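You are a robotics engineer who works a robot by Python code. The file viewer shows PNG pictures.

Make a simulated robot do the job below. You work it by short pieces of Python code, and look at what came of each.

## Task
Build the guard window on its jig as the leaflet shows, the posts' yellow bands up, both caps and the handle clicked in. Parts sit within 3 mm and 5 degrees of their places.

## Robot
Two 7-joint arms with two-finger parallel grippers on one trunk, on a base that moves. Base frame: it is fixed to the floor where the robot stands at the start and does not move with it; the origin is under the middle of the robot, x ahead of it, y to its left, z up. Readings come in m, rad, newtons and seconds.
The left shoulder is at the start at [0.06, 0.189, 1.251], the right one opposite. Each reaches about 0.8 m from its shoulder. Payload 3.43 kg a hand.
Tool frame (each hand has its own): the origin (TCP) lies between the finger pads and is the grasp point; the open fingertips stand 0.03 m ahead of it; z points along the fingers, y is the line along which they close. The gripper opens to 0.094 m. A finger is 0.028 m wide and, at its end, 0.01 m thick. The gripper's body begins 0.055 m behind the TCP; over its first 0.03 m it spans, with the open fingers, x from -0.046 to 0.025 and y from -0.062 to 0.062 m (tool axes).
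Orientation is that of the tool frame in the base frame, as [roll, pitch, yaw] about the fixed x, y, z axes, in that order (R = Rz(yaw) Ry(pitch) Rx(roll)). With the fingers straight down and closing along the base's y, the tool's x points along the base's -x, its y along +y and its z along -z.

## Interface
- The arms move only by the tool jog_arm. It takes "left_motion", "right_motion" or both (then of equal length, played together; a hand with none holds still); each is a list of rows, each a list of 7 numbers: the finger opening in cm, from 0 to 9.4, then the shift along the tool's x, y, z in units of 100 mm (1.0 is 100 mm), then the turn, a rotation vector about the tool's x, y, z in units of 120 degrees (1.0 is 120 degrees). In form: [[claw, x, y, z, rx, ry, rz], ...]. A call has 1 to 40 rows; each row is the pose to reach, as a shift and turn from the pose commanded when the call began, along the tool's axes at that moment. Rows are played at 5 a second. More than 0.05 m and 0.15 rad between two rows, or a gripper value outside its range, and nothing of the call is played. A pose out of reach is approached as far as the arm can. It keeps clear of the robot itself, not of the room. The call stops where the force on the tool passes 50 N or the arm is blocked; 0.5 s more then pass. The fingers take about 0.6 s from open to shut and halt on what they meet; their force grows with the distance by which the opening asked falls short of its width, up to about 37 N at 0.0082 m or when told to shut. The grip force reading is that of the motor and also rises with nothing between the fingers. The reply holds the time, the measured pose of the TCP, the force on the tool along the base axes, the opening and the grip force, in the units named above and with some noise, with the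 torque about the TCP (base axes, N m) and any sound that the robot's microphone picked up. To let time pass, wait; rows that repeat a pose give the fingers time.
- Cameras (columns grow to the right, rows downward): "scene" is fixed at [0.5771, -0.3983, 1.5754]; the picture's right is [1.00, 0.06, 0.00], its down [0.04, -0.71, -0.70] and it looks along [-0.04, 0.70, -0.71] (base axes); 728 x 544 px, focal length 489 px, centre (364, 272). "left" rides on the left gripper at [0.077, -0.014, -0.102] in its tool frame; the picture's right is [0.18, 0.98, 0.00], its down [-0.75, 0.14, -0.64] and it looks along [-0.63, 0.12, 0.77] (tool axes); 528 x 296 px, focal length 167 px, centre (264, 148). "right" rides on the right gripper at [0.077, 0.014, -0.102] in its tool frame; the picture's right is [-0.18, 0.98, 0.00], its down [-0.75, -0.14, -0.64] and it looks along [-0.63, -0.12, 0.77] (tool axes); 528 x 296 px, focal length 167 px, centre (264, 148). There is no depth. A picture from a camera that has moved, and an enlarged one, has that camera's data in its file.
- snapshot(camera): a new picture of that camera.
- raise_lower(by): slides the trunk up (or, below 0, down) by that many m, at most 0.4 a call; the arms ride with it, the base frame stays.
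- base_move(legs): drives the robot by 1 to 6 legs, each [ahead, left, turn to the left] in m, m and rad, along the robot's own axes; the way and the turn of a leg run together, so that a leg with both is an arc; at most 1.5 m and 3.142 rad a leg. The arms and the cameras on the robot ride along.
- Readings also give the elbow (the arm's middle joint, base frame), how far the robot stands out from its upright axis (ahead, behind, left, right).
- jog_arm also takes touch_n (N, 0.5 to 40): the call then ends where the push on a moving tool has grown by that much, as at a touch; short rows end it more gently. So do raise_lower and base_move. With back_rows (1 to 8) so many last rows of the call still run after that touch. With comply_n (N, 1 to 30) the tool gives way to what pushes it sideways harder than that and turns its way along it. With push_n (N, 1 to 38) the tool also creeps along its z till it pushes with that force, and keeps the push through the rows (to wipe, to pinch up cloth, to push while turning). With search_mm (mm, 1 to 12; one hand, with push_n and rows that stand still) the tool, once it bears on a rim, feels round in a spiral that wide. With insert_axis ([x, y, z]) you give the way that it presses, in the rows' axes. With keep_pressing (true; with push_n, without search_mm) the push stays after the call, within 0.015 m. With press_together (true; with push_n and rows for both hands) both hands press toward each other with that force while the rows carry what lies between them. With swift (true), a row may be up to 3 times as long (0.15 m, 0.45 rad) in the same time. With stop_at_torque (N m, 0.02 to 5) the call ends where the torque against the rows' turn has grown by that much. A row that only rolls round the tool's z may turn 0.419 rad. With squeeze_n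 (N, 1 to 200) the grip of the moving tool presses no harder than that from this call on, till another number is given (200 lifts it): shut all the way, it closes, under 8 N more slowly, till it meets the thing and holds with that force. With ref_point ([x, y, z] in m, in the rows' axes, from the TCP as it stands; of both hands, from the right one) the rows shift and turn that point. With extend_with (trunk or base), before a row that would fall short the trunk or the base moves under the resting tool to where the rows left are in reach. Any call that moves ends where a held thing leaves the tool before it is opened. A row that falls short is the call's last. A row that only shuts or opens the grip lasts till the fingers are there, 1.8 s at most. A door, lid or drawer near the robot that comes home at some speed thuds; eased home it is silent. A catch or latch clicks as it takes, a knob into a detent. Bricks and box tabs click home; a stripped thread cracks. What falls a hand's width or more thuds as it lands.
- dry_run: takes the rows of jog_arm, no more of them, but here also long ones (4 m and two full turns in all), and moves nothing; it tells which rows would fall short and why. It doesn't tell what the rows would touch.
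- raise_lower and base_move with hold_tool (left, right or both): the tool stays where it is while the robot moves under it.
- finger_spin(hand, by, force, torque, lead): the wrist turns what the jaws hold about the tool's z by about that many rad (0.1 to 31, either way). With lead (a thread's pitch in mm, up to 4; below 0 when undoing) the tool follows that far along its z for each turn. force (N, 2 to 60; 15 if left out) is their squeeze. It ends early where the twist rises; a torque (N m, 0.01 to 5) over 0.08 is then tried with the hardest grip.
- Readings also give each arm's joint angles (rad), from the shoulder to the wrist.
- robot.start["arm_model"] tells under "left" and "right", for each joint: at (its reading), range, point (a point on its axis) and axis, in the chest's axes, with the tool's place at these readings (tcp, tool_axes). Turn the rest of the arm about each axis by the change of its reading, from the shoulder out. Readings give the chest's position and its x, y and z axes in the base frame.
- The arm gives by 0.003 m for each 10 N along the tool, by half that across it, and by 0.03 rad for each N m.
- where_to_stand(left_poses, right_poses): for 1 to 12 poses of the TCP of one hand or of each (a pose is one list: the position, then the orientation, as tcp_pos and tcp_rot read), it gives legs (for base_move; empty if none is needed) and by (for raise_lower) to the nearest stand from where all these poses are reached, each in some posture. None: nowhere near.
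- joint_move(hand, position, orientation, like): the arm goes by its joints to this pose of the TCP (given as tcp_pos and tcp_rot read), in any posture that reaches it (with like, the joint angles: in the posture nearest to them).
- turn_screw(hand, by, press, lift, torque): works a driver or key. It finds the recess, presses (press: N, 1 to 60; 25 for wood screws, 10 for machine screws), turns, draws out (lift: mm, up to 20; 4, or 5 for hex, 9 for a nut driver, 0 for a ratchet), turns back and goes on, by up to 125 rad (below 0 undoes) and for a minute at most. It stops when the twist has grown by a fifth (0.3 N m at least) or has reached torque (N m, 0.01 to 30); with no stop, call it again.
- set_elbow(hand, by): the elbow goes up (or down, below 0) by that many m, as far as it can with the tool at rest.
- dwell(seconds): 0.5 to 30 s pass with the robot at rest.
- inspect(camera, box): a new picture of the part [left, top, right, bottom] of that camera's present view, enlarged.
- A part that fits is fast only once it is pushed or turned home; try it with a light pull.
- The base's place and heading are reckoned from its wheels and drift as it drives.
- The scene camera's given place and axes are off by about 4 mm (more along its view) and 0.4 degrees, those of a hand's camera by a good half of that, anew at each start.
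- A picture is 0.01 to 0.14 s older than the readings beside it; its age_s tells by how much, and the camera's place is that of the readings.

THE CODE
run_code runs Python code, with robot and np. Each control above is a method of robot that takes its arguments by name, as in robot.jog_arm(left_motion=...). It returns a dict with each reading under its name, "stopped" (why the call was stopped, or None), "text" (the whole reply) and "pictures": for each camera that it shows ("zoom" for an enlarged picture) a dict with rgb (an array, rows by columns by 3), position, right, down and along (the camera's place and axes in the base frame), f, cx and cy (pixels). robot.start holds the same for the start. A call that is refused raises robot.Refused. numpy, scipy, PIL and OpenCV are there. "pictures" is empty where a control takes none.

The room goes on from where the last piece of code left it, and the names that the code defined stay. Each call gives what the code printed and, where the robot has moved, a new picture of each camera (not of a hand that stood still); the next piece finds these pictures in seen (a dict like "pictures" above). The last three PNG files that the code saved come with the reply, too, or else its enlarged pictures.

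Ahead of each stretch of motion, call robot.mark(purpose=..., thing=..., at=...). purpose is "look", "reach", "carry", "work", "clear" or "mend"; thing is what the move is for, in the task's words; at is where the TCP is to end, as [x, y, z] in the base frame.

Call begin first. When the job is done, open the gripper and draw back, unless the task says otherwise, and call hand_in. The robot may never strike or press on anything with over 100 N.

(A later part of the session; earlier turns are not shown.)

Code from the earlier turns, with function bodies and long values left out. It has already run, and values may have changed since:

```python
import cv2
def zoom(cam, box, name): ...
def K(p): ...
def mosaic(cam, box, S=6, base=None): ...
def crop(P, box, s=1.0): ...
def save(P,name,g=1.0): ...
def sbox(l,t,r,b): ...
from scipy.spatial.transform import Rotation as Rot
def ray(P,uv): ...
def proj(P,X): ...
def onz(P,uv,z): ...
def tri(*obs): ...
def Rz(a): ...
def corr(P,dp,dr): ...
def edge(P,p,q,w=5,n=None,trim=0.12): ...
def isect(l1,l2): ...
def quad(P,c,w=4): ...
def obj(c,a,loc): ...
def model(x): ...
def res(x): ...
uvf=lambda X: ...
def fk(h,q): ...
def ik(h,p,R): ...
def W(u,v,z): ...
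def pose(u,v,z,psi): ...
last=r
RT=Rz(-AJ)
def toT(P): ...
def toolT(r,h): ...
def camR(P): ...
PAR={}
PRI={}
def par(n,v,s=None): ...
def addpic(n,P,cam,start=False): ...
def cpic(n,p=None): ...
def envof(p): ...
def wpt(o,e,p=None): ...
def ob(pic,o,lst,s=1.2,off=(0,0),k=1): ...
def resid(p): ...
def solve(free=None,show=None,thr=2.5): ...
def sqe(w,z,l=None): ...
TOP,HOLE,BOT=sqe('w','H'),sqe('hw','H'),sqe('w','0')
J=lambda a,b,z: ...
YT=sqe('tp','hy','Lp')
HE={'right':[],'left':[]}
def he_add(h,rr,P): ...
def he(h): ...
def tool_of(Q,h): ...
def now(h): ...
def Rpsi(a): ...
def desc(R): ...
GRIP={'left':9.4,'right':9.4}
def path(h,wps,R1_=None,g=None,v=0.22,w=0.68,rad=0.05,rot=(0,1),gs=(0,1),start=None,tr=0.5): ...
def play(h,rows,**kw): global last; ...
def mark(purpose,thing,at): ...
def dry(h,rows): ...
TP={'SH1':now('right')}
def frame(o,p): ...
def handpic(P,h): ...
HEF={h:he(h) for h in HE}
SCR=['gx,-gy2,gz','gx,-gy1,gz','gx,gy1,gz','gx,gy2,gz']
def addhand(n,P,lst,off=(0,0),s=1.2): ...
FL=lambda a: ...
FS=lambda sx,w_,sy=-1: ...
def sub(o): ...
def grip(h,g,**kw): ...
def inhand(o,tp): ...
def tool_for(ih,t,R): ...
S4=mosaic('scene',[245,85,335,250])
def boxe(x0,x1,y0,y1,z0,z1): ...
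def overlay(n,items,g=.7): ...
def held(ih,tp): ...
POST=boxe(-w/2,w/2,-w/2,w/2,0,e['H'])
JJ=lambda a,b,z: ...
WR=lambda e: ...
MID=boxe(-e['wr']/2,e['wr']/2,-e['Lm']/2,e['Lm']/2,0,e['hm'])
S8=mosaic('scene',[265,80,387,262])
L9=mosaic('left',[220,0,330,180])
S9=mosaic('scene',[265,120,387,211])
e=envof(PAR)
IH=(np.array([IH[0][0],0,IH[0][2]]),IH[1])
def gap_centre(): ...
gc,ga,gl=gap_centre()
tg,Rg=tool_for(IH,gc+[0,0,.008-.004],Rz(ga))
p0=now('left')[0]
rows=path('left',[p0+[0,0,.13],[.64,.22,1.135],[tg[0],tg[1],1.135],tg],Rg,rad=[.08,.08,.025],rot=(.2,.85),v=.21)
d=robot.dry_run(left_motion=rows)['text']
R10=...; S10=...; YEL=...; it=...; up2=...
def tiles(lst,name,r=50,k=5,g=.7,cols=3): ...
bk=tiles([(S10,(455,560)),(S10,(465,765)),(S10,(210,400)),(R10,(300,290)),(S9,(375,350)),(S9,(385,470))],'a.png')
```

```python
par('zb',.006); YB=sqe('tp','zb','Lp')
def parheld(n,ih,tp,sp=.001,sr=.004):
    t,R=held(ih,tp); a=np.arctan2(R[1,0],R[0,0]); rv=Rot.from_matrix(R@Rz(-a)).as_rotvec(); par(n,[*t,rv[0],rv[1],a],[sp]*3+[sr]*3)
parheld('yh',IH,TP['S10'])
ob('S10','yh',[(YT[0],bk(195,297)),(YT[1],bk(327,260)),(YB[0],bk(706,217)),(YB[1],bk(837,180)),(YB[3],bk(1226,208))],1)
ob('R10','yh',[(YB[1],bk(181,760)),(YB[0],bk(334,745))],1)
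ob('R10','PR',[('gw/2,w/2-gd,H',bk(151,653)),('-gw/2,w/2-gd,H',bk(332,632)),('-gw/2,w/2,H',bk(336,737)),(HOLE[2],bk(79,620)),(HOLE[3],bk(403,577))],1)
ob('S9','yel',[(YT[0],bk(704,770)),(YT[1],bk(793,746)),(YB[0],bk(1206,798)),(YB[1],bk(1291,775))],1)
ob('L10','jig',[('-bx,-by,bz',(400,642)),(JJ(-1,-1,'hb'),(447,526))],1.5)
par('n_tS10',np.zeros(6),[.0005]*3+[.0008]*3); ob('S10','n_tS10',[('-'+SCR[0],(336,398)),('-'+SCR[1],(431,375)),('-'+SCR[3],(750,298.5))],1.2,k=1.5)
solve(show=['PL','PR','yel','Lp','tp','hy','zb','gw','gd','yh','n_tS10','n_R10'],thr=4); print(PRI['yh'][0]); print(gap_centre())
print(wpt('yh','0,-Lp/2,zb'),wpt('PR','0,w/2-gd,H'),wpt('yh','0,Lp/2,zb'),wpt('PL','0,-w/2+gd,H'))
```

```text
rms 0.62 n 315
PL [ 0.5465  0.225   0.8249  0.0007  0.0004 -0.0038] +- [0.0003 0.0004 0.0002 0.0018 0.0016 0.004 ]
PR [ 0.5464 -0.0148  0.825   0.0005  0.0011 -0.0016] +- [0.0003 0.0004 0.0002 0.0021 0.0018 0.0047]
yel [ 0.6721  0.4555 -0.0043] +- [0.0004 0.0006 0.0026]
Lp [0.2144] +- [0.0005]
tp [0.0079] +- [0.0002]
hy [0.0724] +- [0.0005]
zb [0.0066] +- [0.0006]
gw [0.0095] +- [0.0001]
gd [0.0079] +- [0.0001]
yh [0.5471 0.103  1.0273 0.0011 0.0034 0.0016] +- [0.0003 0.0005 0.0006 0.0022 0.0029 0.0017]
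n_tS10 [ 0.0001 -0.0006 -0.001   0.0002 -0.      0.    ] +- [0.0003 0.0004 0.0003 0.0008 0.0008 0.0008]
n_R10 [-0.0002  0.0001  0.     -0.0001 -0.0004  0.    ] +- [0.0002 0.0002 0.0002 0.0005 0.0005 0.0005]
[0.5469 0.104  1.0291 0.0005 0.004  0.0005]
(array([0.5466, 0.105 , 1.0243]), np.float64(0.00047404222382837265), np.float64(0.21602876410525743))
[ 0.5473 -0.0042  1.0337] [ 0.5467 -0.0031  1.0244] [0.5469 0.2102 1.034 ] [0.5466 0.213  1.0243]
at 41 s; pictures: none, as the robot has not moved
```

```python
p0,R0t=now('left'); dlt=np.array([-.0005,.002,0])
play('left',path('left',[p0+dlt-[0,0,.003],p0+dlt-[0,0,.028]],Rot.from_rotvec([-.001,-.003,-.001]).as_matrix()@R0t,v=.025,rad=.002,tr=.2,rot=(0,.25)),touch_n=5)
```

```text
left t 42.4 pos [0.5474 0.076  1.0797] tilt/psi [ 0.0034 -0.006  -1.5722] read [0.5462 0.0751 1.0809] F [ 0.4  0.7 -1.6] M [-0.05  0.01 -0.02] w 0.0075 gf 36.8
  stopped: None ["left joints allow a turn about the tool's z of: [2.094, -3.84]"]
at 42 s; pictures: scene, left
```

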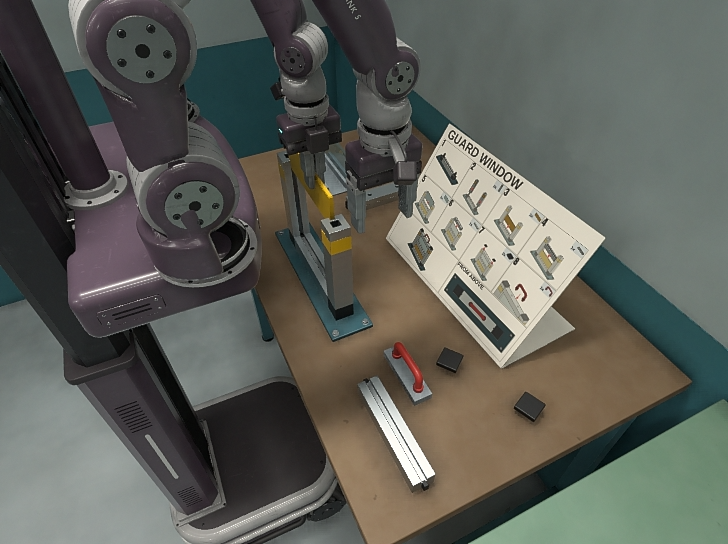

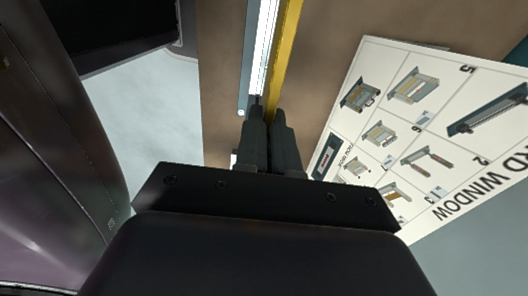

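```python
a=mosaic('scene',[255,110,377,240]); save(up2(a['rgb'],1.5),'a.png',.7)
p0,R0t=now('left'); rows=path('left',[[.5468,.0758,.912]],Rg,v=.08,rot=(0,.3)); dry('left',rows)
```

```text
every row is in reach
at 42 s; pictures: scene, a.png
```

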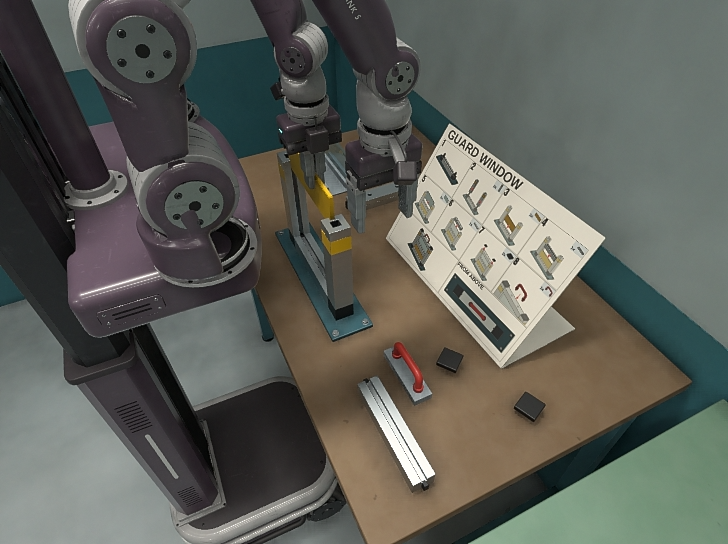

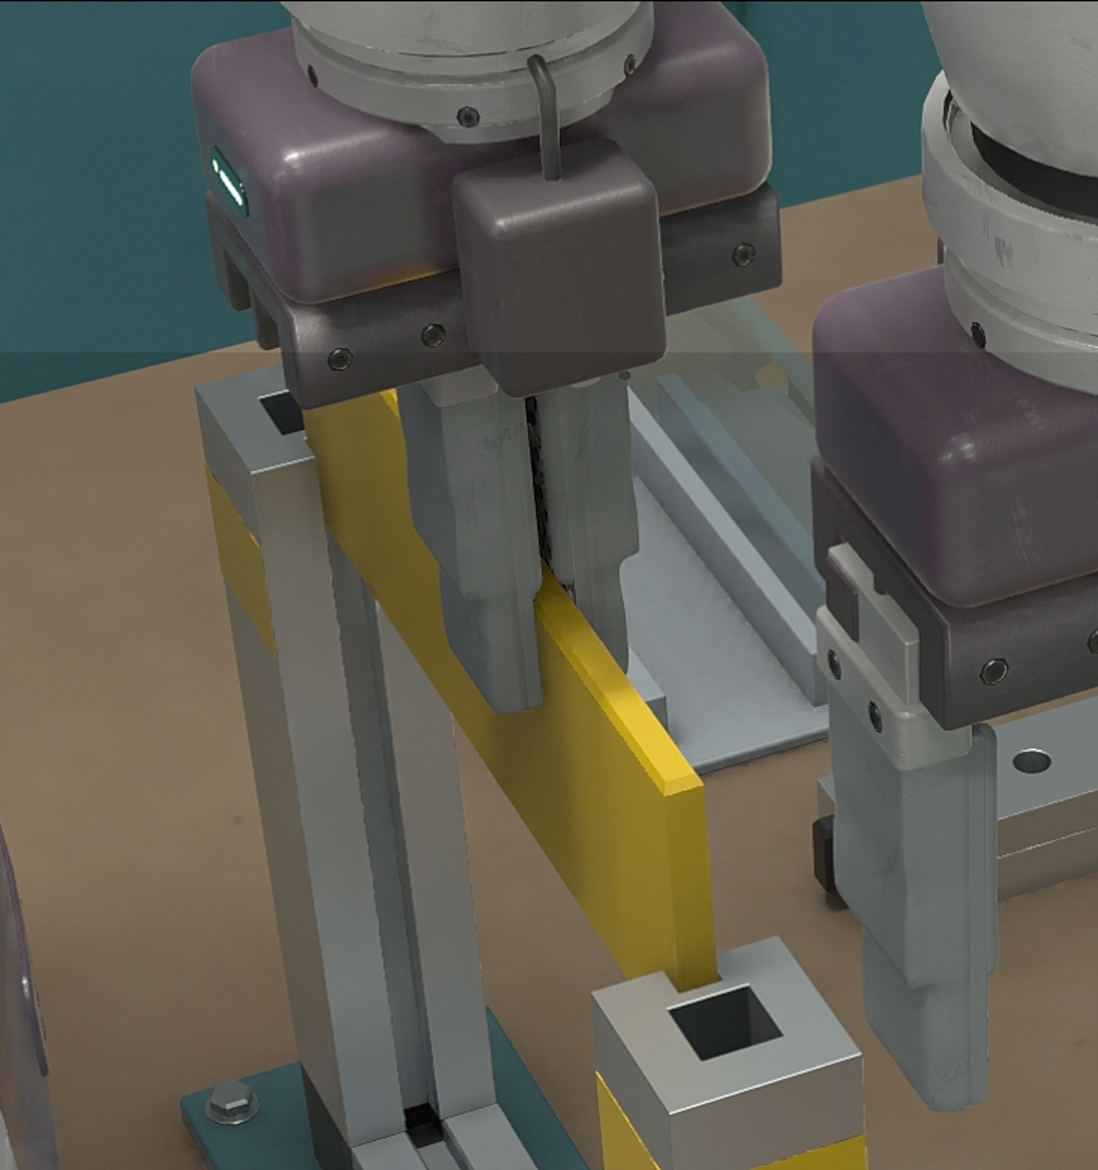

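```python
r=play('left',rows)
F=RT@r['left_wrist_force']
if r['stopped'] is None and np.linalg.norm(F)<7:
    play('left',path('left',[[.5468,.0758,.886]],Rg,v=.025,tr=.2,rot=(0,.3)),touch_n=6)
a=mosaic('scene',[255,140,377,330]); save(up2(a['rgb'],1.3),'a.png',.7)
```

```text
left t 45.5 pos [0.5457 0.0744 0.9109] tilt/psi [-0.0026  0.0039 -1.5668] read [0.5473 0.0755 0.911 ] F [ 1.5  0.1 -1.6] M [ 0.02 -0.05 -0.11] w 0.0075 gf 37.0
  stopped: None ["left joints allow a turn about the tool's z of: [2.094, -6.283]"]
left t 47.3 pos [0.5489 0.0765 0.8934] tilt/psi [-0.      0.0035 -1.5704] read [0.547  0.0774 0.8938] F [ 1.3 -1.   0.5] M [ 0.19 -0.12 -0.19] w 0.0075 gf 36.9
  stopped: stopped in row 6 (left hand): the force on the tool changed by as much as was asked; the commanded pose now lies on the row's line, as far along as the tool got ["left joints allow a turn about the tool's z of: [4.887, -6.283]", "stopped in row 6 (left hand): the force on the tool changed by as much as was asked; the commanded pose now lies on the row's line, as far along as the tool got"]
at 47 s; pictures: scene, left, a.png
```

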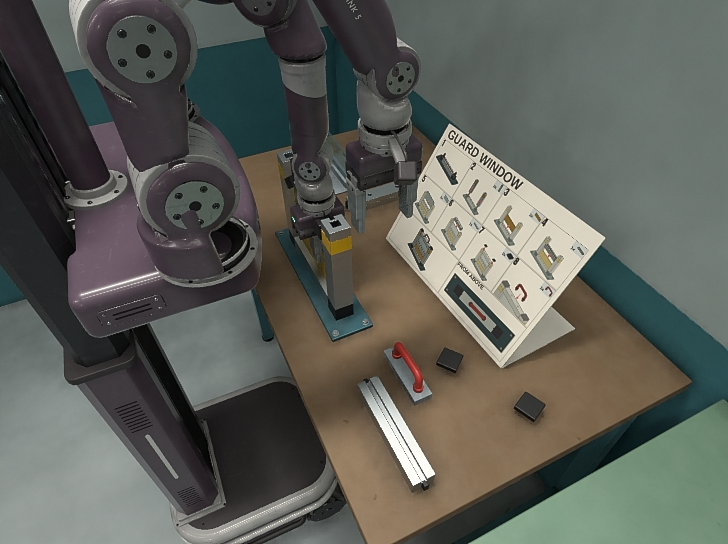

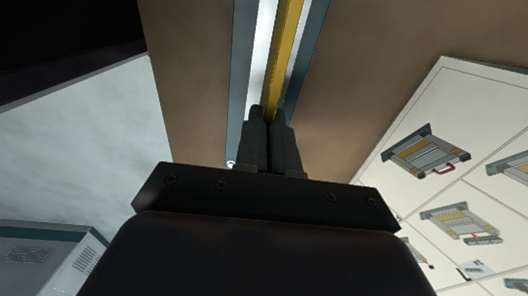

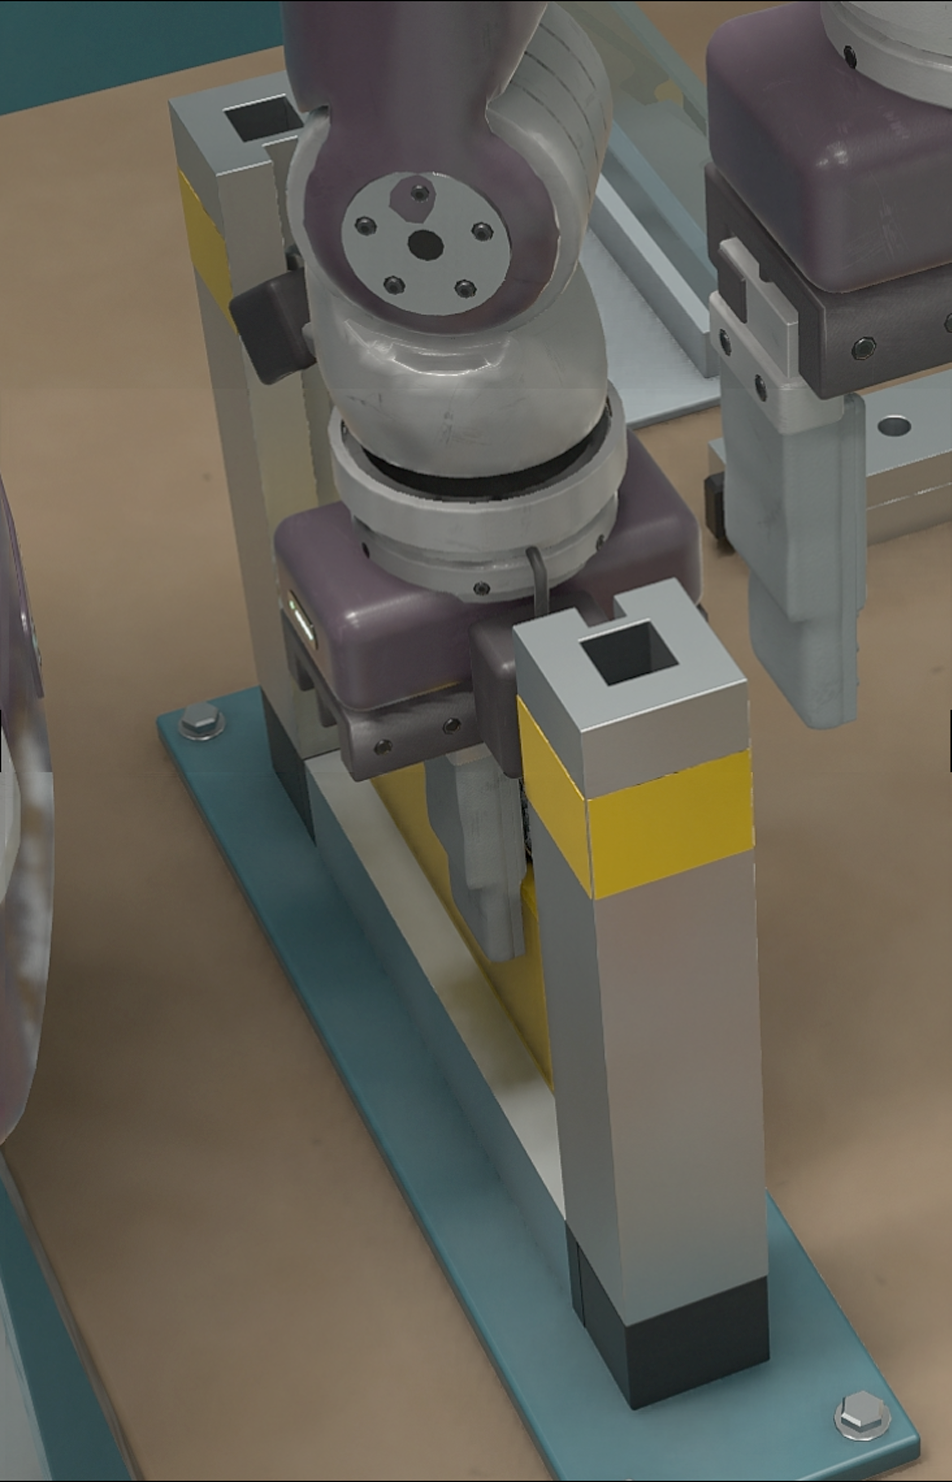

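```python
def nowc(h): return tool_of(toT(robot.snapshot(camera=h)['pictures'][h]),h)
def now(h):
    a=nowc(h); b=toolT(last,h); return (a[0]+b[0])/2,Rot.from_matrix([a[1],b[1]]).mean().as_matrix()
print(he('right')[0],HEF['right'][0],np.std([p for p,R in HE['right']],0),Rot.from_matrix(he('right')[1]@HEF['right'][1].T).as_rotvec())
p0=now('left')[0]; parkL=np.array([.585,.32,1.12])
GRIP['left']=3.2
rows=[[3.2,0,0,0,0,0,0]]+path('left',[[p0[0],p0[1],1.12],parkL],v=.2,rad=.05)
d=robot.dry_run(left_motion=rows)['text']; print(d)
assert d.startswith('every row')
mark('clear','yellow panel',parkL); play('left',rows)
SY=mosaic('scene',[255,140,377,330]); addpic('SY',SY,'scene')
m=PAR['mid']; tg=wpt('mid','0,.029,hm+.006')
rows=path('right',[tg+[0,0,.14],tg],Rpsi(m[2]+np.pi/2),g=6.0,rad=.08,rot=(0,.8),gs=(0,.6))
d=robot.dry_run(right_motion=rows)['text']; print(d,len(rows))
assert d.startswith('every row')
mark('reach','middle rail',tg); play('right',rows); print(tg)
save(up2(SY['rgb'],1.3),'a.png',.7)
```

```text
[ 0.0764  0.0141 -0.1022] [ 0.0765  0.0145 -0.1025] [0.0007 0.0008 0.0009] [-0.0003 -0.0005 -0.001 ]
every row is in reach
left t 51.0 pos [0.5836 0.3221 1.1164] tilt/psi [-0.0045  0.0026 -1.5694] read [0.5826 0.3212 1.1185] F [-0.5 -0.2 -0.6] M [-0.02 -0.01  0.02] w 0.0324 gf 0.0
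  stopped: None ["left joints allow a turn about the tool's z of: [1.047, -4.712]"]
every row is in reach 11
right t 53.8 pos [ 0.5205 -0.2661  0.8127] tilt/psi [-0.0007  0.0028  1.5777] read [ 0.519  -0.2657  0.814 ] F [ 0.6  0.6 -0.1] M [-0.02  0.   -0.04] w 0.0603 gf 0.1
  stopped: None ["right joints allow a turn about the tool's z of: [6.283, -3.491]"]
[ 0.5195 -0.2662  0.8154]
at 54 s; pictures: scene, right, left, a.png
```

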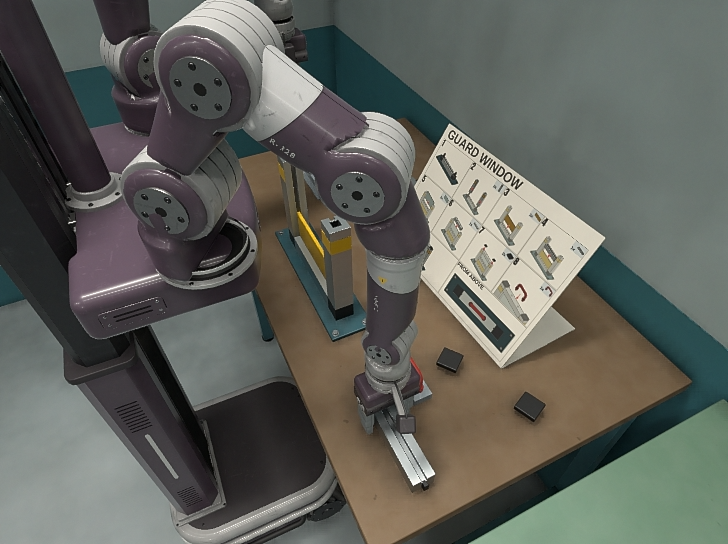

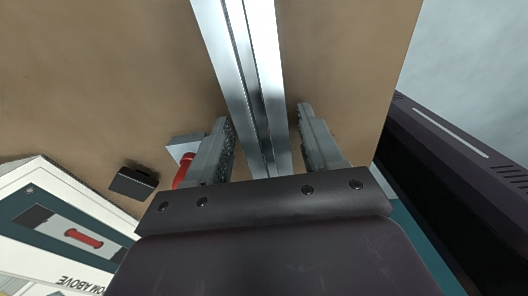

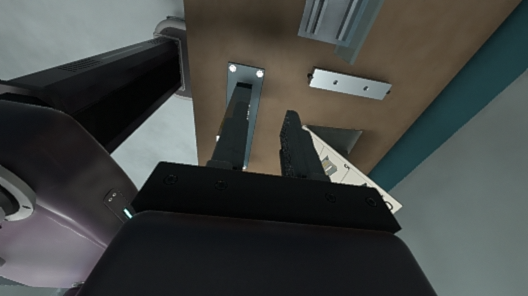

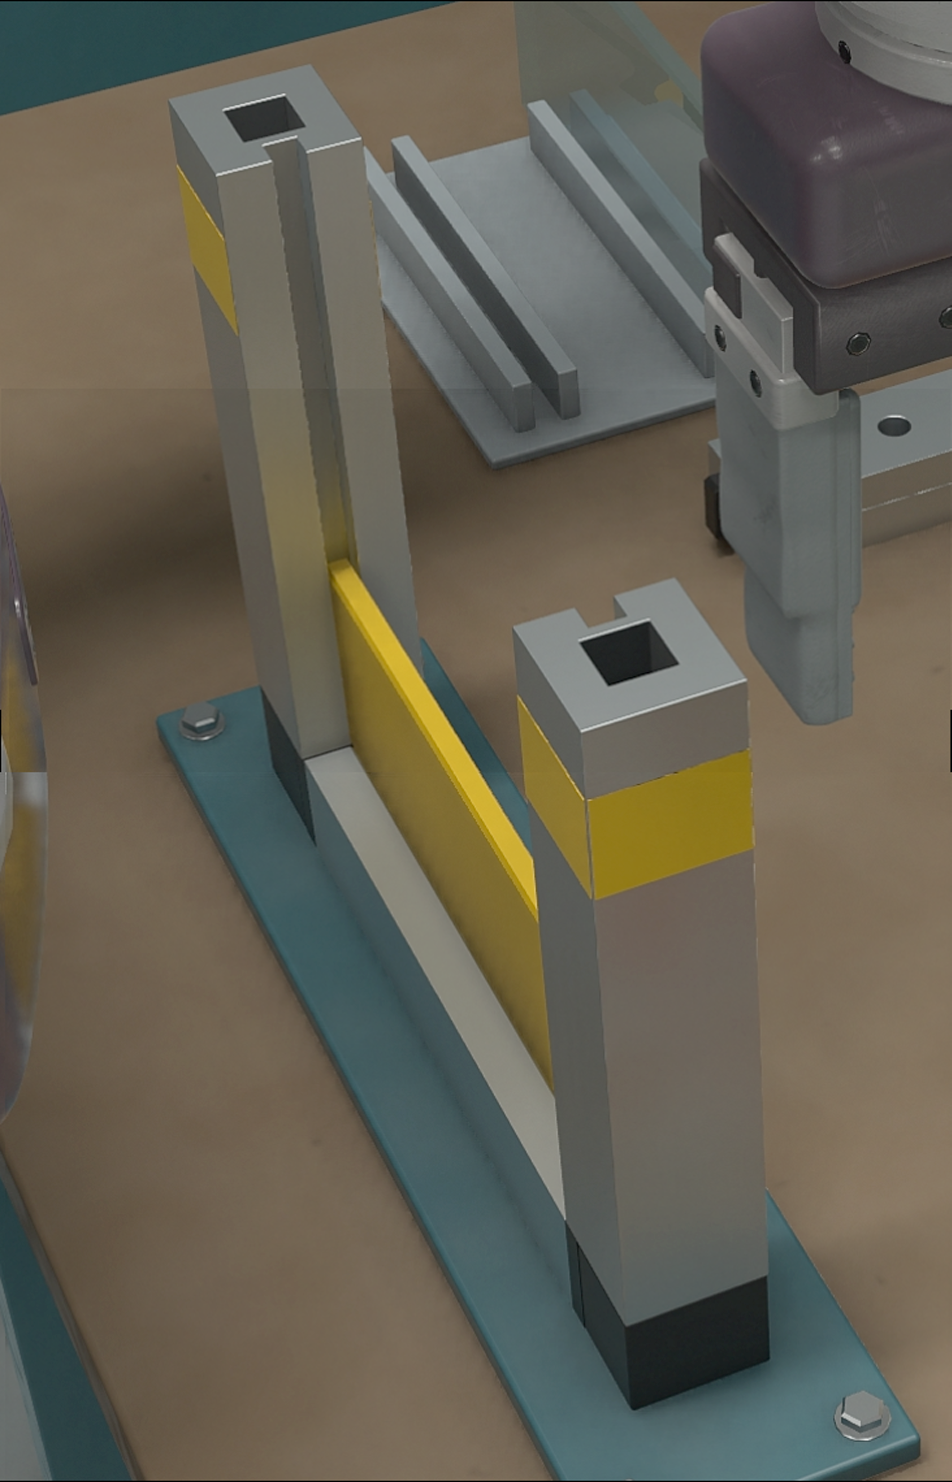

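```python
pre=now('right'); r=grip('right',0); post=now('right')
S11=mosaic('scene',[335,360,457,500]); addpic('S11',S11,'scene'); TP['S11']=((pre[0]+post[0])/2,post[1])
R11=mosaic('right',[88,120,200,215]); addpic('R11',R11,'right')
IH=inhand('mid',TP['S11']); print(IH); IH=(np.array([IH[0][0],0,IH[0][2]]),IH[1])
assert 0.036<r['right_width']<0.046
gc,ga,gl=gap_centre()
tg,Rg=tool_for(IH,gc+[0,0,.006],Rz(ga)); print(tg,desc(Rg))
p0=post[0]
rows=path('right',[[p0[0],p0[1],1.088],[tg[0],tg[1],1.088],tg],Rg,rad=[.10,.025],rot=(.2,.85),v=.21)
d=robot.dry_run(right_motion=rows)['text']; print(d)
assert d.startswith('every row')
mark('carry','middle rail',[tg[0],tg[1],.916]); play('right',rows)
S12=mosaic('scene',[255,90,377,240]); R12=mosaic('right',[176,0,352,185]); TP['S12']=now('right')
addpic('R12',R12,'right');addpic('S12',S12,'scene')
it=[(held(IH,TP['S12']),MID,(0,0,255)),(frame('PL',PAR),POST,(255,0,0)),(frame('PR',PAR),POST,(255,0,0))]
save(overlay('R12',it),'a.png');save(up2(overlay('S12',it),1.5),'b.png');save(up2(overlay('S11',[(frame('mid',PAR),MID,(0,0,255))]),1.5),'c.png')
print(held(IH,TP['S12']))
```

```text
right t 54.4 pos [ 0.5198 -0.2651  0.8147] tilt/psi [0.001  0.0018 1.5786] read [ 0.521  -0.2665  0.8162] F [-1.5 -0.9  5.9] M [-0.   -0.1  -0.01] w 0.0396 gf 36.8
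  stopped: None ['left_mean force: [-0.34, 0.01, -0.38]', 'right_mean force: [-0.4, -0.28, 3.14]', "right joints allow a turn about the tool's z of: [6.283, -3.491]"]
(array([0.0293, 0.0004, 0.0343]), array([[-0.0006, -1.    , -0.    ],
       [-1.    ,  0.0006,  0.0027],
       [-0.0027,  0.    , -1.    ]]))
[0.5467 0.1343 1.0647] [0.     0.0027 1.5707]
every row is in reach
right t 58.3 pos [0.546  0.1343 1.066 ] tilt/psi [ 0.0007 -0.0044  1.5692] read [0.545  0.1355 1.0662] F [ 0.3  0.7 -2.1] M [ 0.07 -0.04 -0.01] w 0.0396 gf 37.5
  stopped: None ["right joints allow a turn about the tool's z of: [3.665, -2.269]"]
(array([0.5456, 0.1056, 1.0317]), array([[ 1.    ,  0.0015, -0.0072],
       [-0.0015,  1.    , -0.0013],
       [ 0.0072,  0.0013,  1.    ]]))
at 58 s; pictures: scene, right, a.png, b.png, c.png
```

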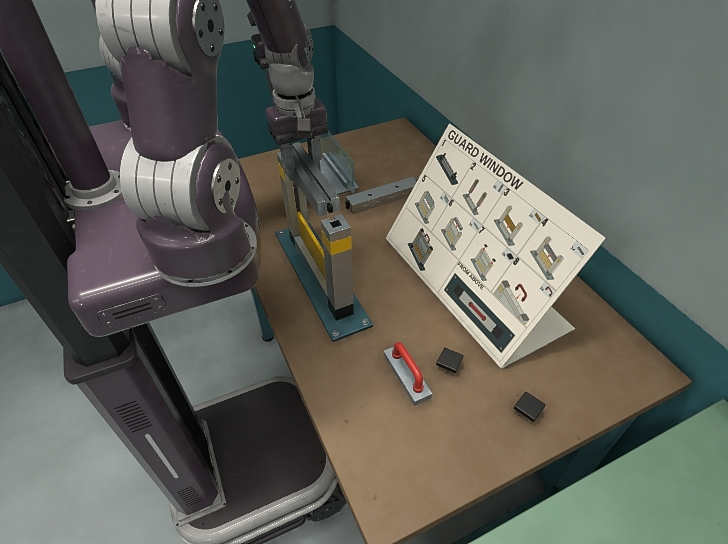

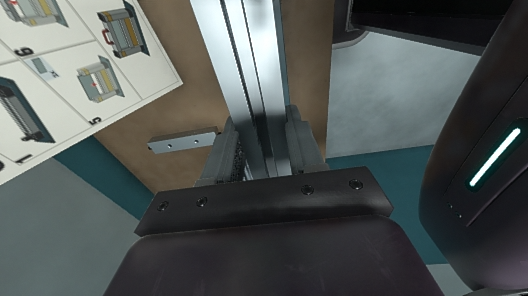

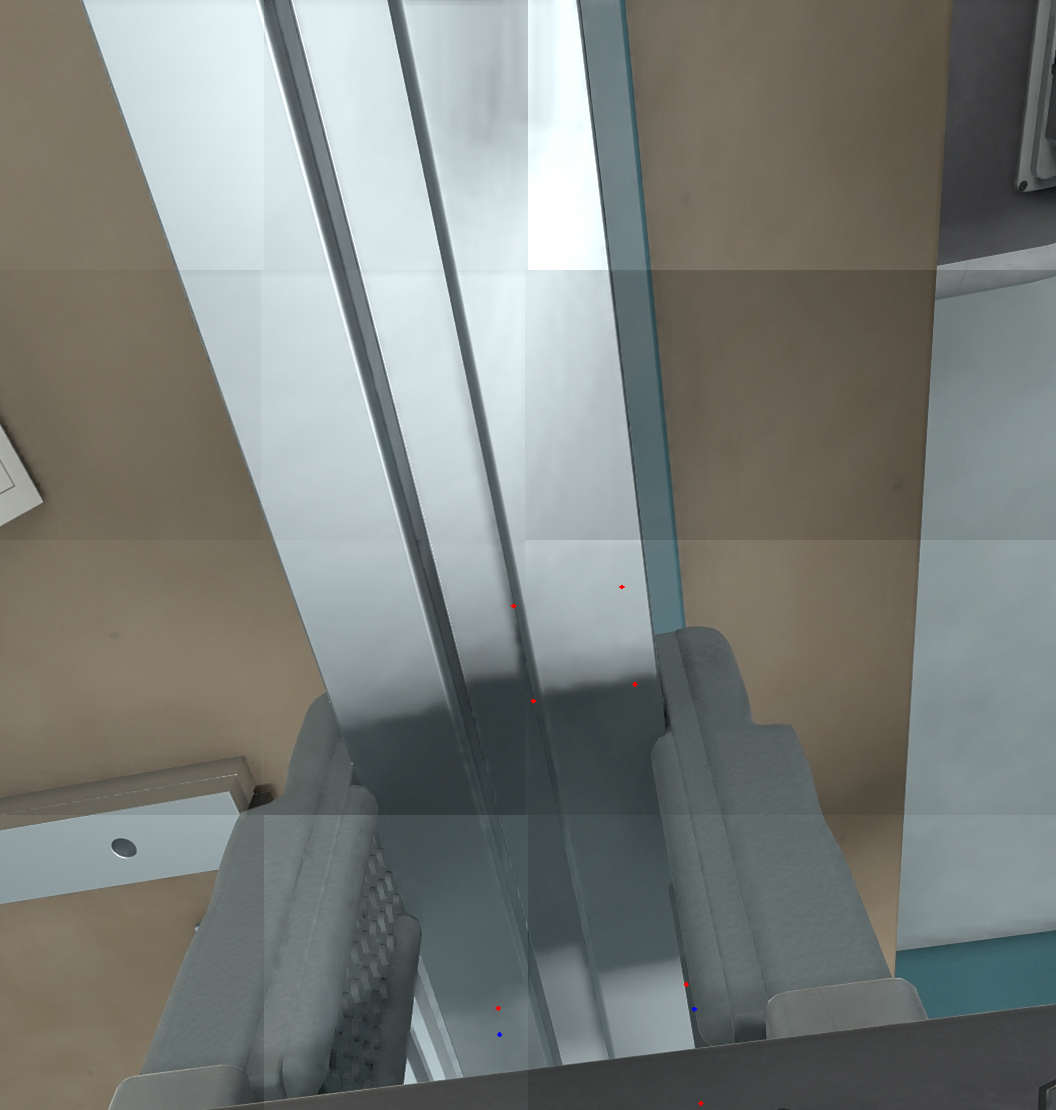

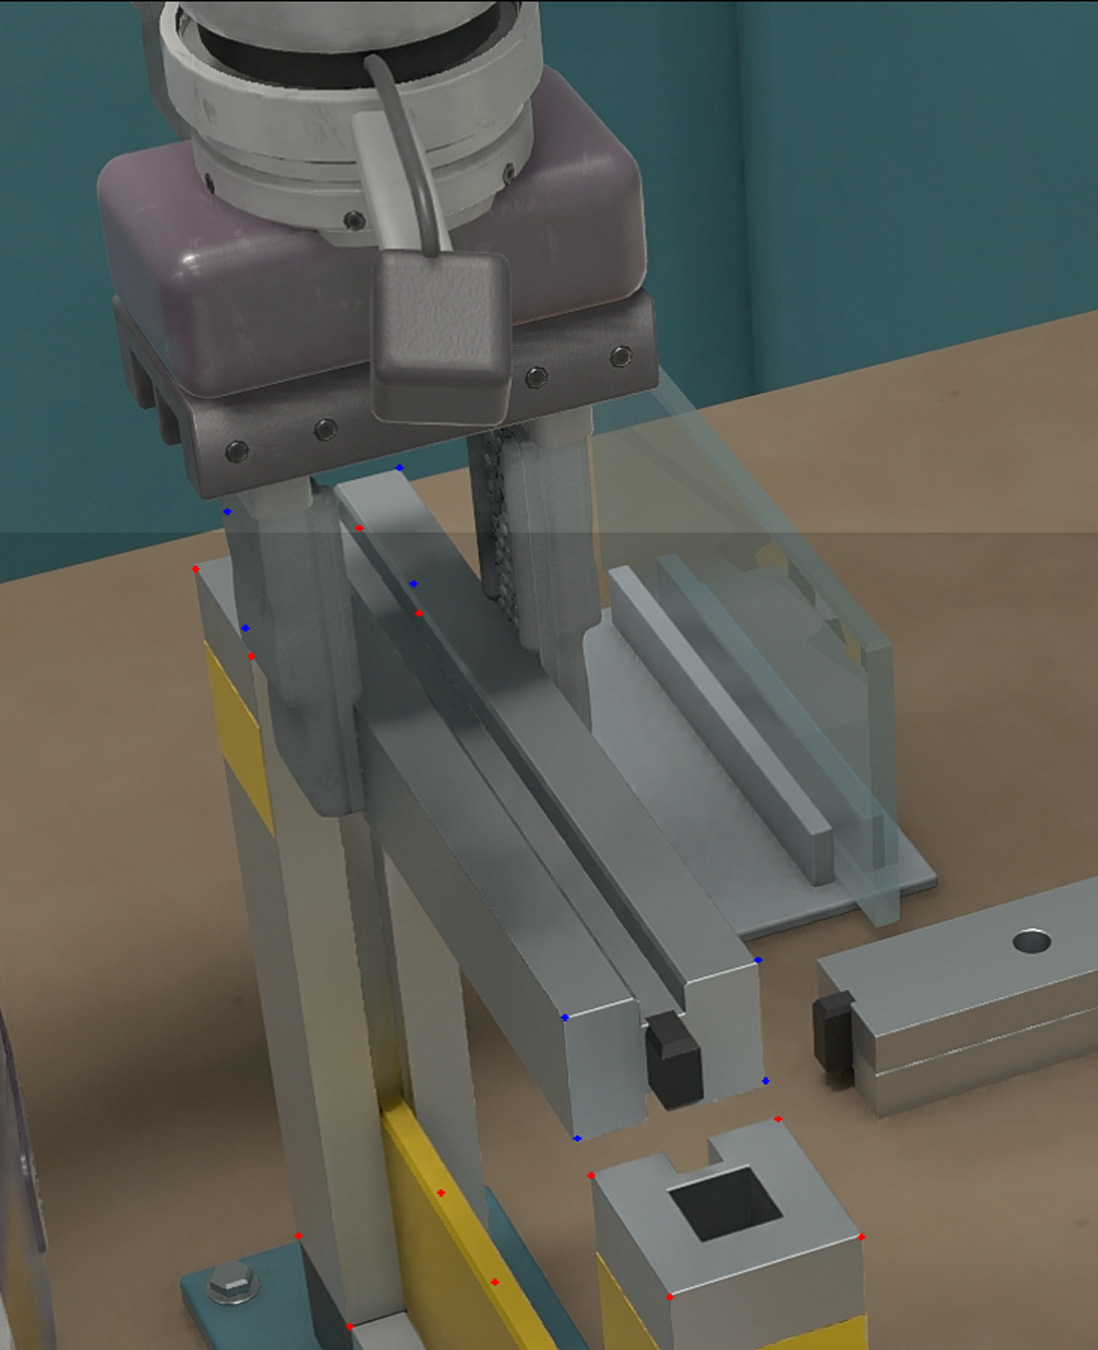

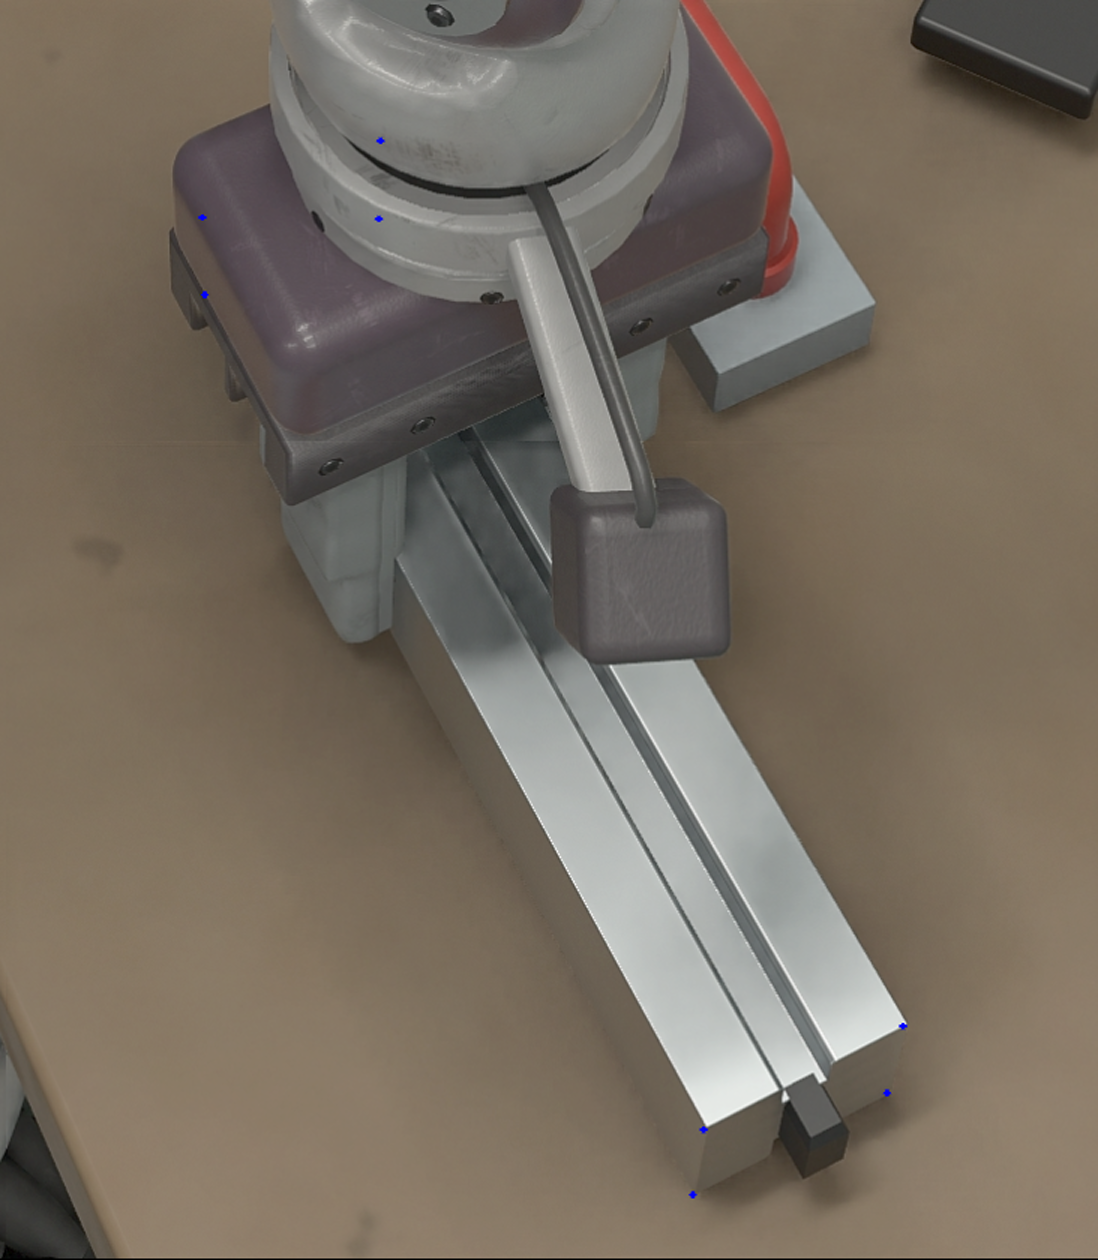

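```python
p0,R0t=now('right'); dlt=np.array([.0009,-.0006,0])
r=play('right',path('right',[p0+dlt-[0,0,.004],p0+dlt-[0,0,.034]],Rot.from_rotvec([-.0005,.003,.001]).as_matrix()@R0t,v=.025,rad=.002,tr=.2,rot=(0,.25)),touch_n=5)
a=mosaic('scene',[255,110,377,240]); save(up2(a['rgb'],1.5),'a.png',.7)
```

```text
right t 60.3 pos [0.5468 0.136  1.0307] tilt/psi [ 0.0027 -0.005   1.5703] read [0.546  0.1357 1.0321] F [-0.2 -0.8 -2. ] M [ 0.06 -0.01  0.  ] w 0.0396 gf 36.7
  stopped: None ["right joints allow a turn about the tool's z of: [3.665, -2.269]"]
at 60 s; pictures: scene, right, a.png
```

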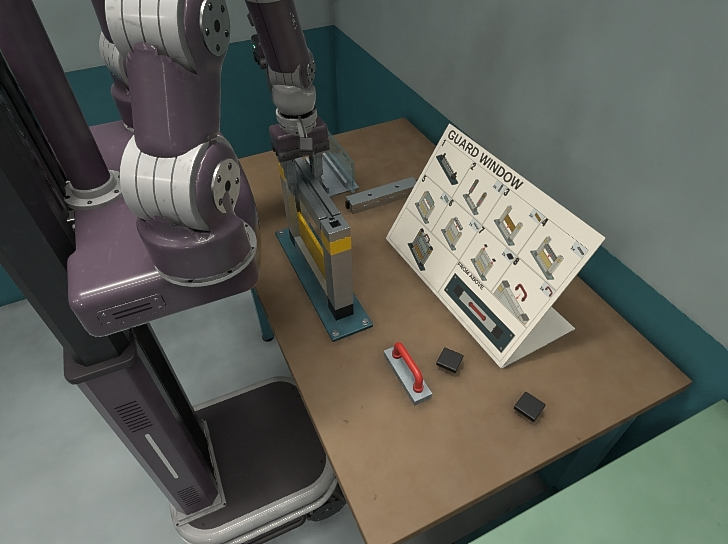

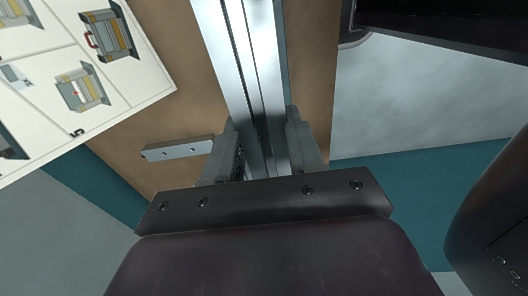

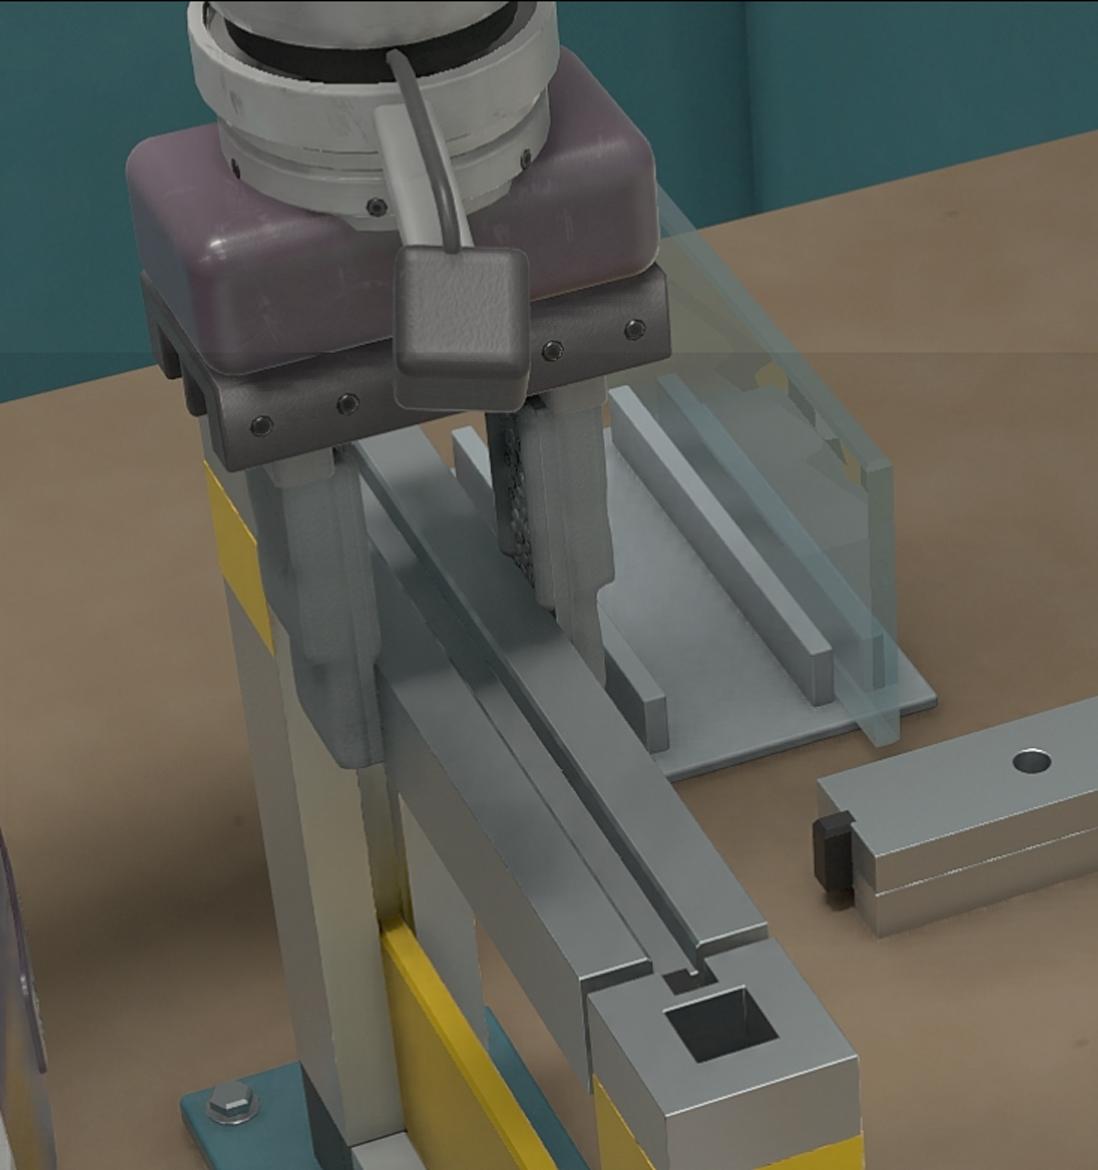

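```python
rows=path('right',[[.5465,.1347,.932]],Rg,v=.08,rot=(0,.5)); dry('right',rows)
r=play('right',rows)
F=RT@r['right_wrist_force']
if r['stopped'] is None and np.linalg.norm(F)<7:
    p0=now('right')[0]
    play('right',path('right',[p0-[0,0,.024]],v=.025,tr=.2),touch_n=7)
a=mosaic('scene',[255,140,377,330]); save(up2(a['rgb'],1.3),'a.png',.7)
```

```text
every row is in reach
right t 63.0 pos [0.5455 0.133  0.9316] tilt/psi [0.0002 0.0095 1.5709] read [0.5464 0.1327 0.9331] F [ 1.9  0.4 -2. ] M [ 0.18 -0.03  0.14] w 0.0396 gf 36.9
  stopped: None ["right joints allow a turn about the tool's z of: [3.665, -2.269]"]
right t 64.7 pos [0.5455 0.1337 0.9146] tilt/psi [0.0009 0.0067 1.5709] read [0.546  0.1326 0.916 ] F [ 2.   0.7 -2.7] M [ 0.05 -0.01  0.03] w 0.0396 gf 36.5
  stopped: stopped in row 6 (right hand): the force on the tool changed by as much as was asked; the commanded pose now lies on the row's line, as far along as the tool got ["right joints allow a turn about the tool's z of: [3.665, -2.269]", "stopped in row 6 (right hand): the force on the tool changed by as much as was asked; the commanded pose now lies on the row's line, as far along as the tool got"]
at 65 s; pictures: scene, right, a.png
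```

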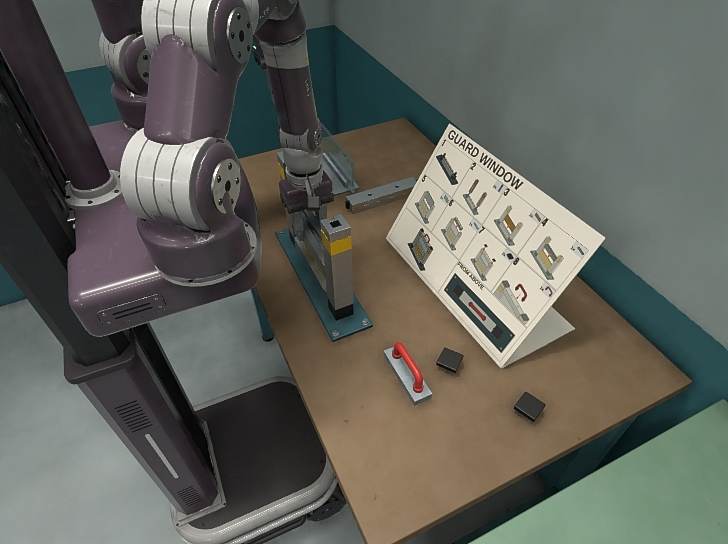

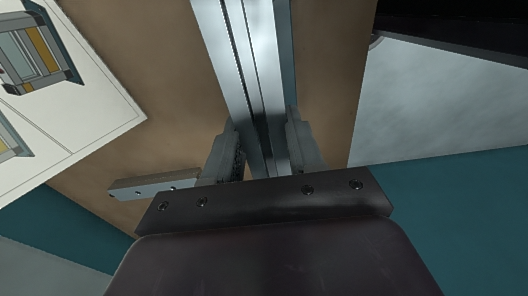

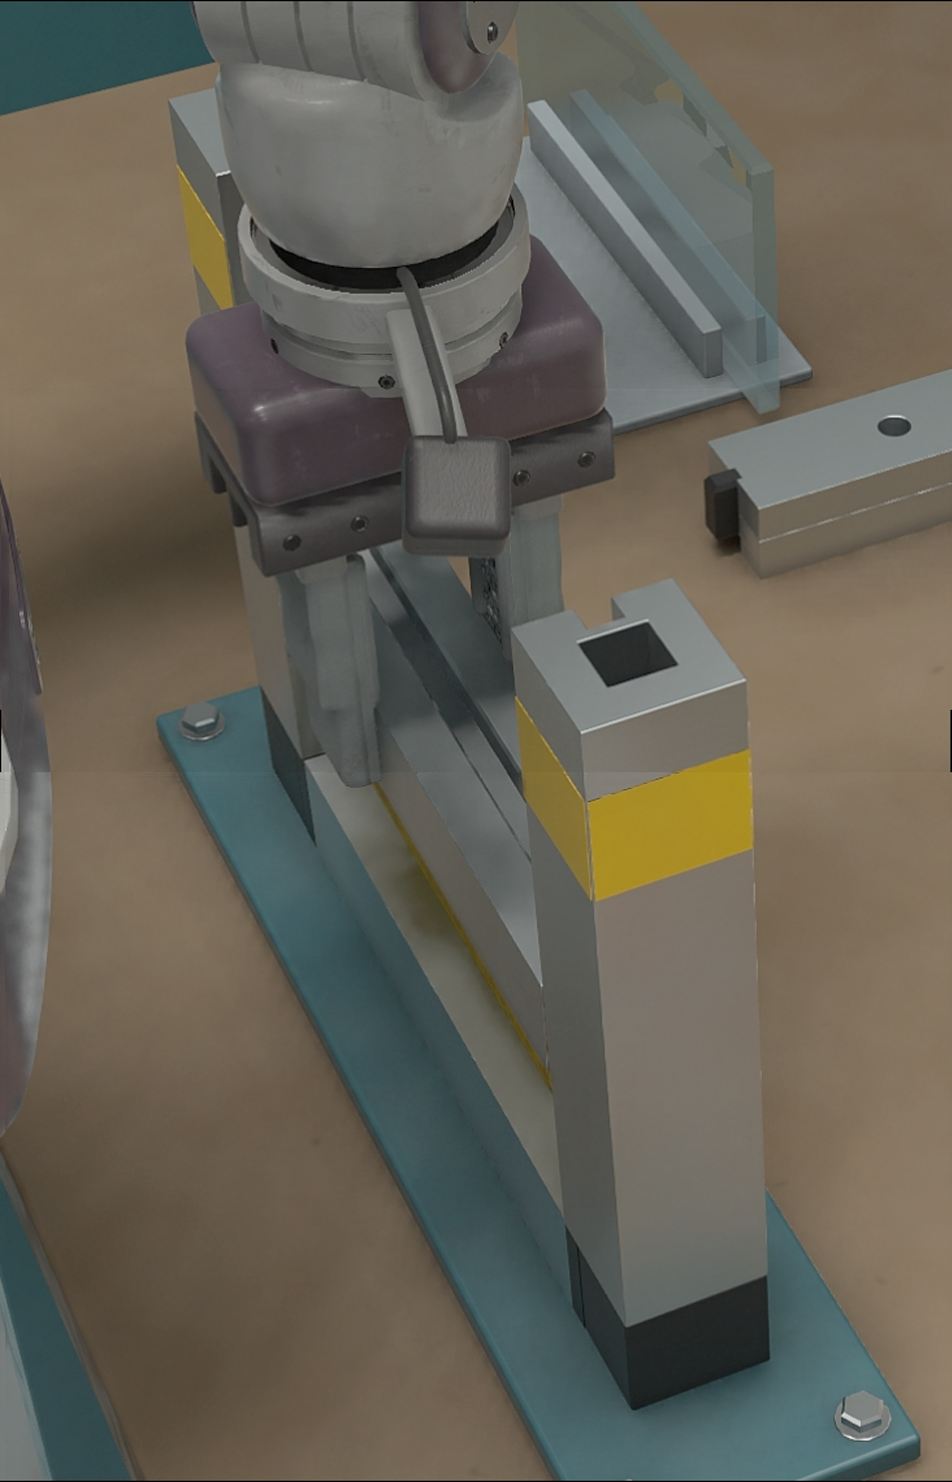

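```python
p0=now('right')[0]; park=np.array([.582,-.11,1.12])
GRIP['right']=7.0
rows=[[7.0,0,0,0,0,0,0]]+path('right',[[p0[0],p0[1],1.12],park],Rpsi(np.pi/2),v=.2,rad=.06)
d=robot.dry_run(right_motion=rows)['text']; print(d)
assert d.startswith('every row')
mark('clear','middle rail',park); play('right',rows)
S13=mosaic('scene',[255,110,377,330]); addpic('S13',S13,'scene'); L13=mosaic('left',[220,0,396,110]); addpic('L13',L13,'left')
e=envof(PAR); CLR=boxe(-e['tp']/2,e['tp']/2,-e['Lp']/2,e['Lp']/2,e['zb'],e['hc']); TOPR=boxe(-e['Lm']/2,e['Lm']/2,-e['wr']/2,e['wr']/2,0,e['ht'])
it=[(frame('clr',PAR),CLR,(0,0,255)),(frame('top',PAR),TOPR,(0,255,0)),(frame('PL',PAR),POST,(255,0,0)),(frame('PR',PAR),POST,(255,0,0)),((np.array([.5466,.105,.881]),np.eye(3)),MID,(0,255,0))]
save(up2(overlay('S13',it),1.3),'a.png'); save(up2(overlay('L13',it),1.5),'b.png')
bk=tiles([(S12,(585,435)),(S12,(590,605)),(S4,(457,235))],'c.png',g=.9)
```

```text
every row is in reach
right t 68.4 pos [ 0.5821 -0.1131  1.1225] tilt/psi [-0.003   0.0043  1.5728] read [ 0.5835 -0.1132  1.1221] F [-0.6  0.4 -0.9] M [-0.02 -0.01  0.01] w 0.0697 gf 0.1
  stopped: None ["right joints allow a turn about the tool's z of: [4.538, -1.396]"]
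at 68 s; pictures: scene, right, a.png, b.png, c.png
```

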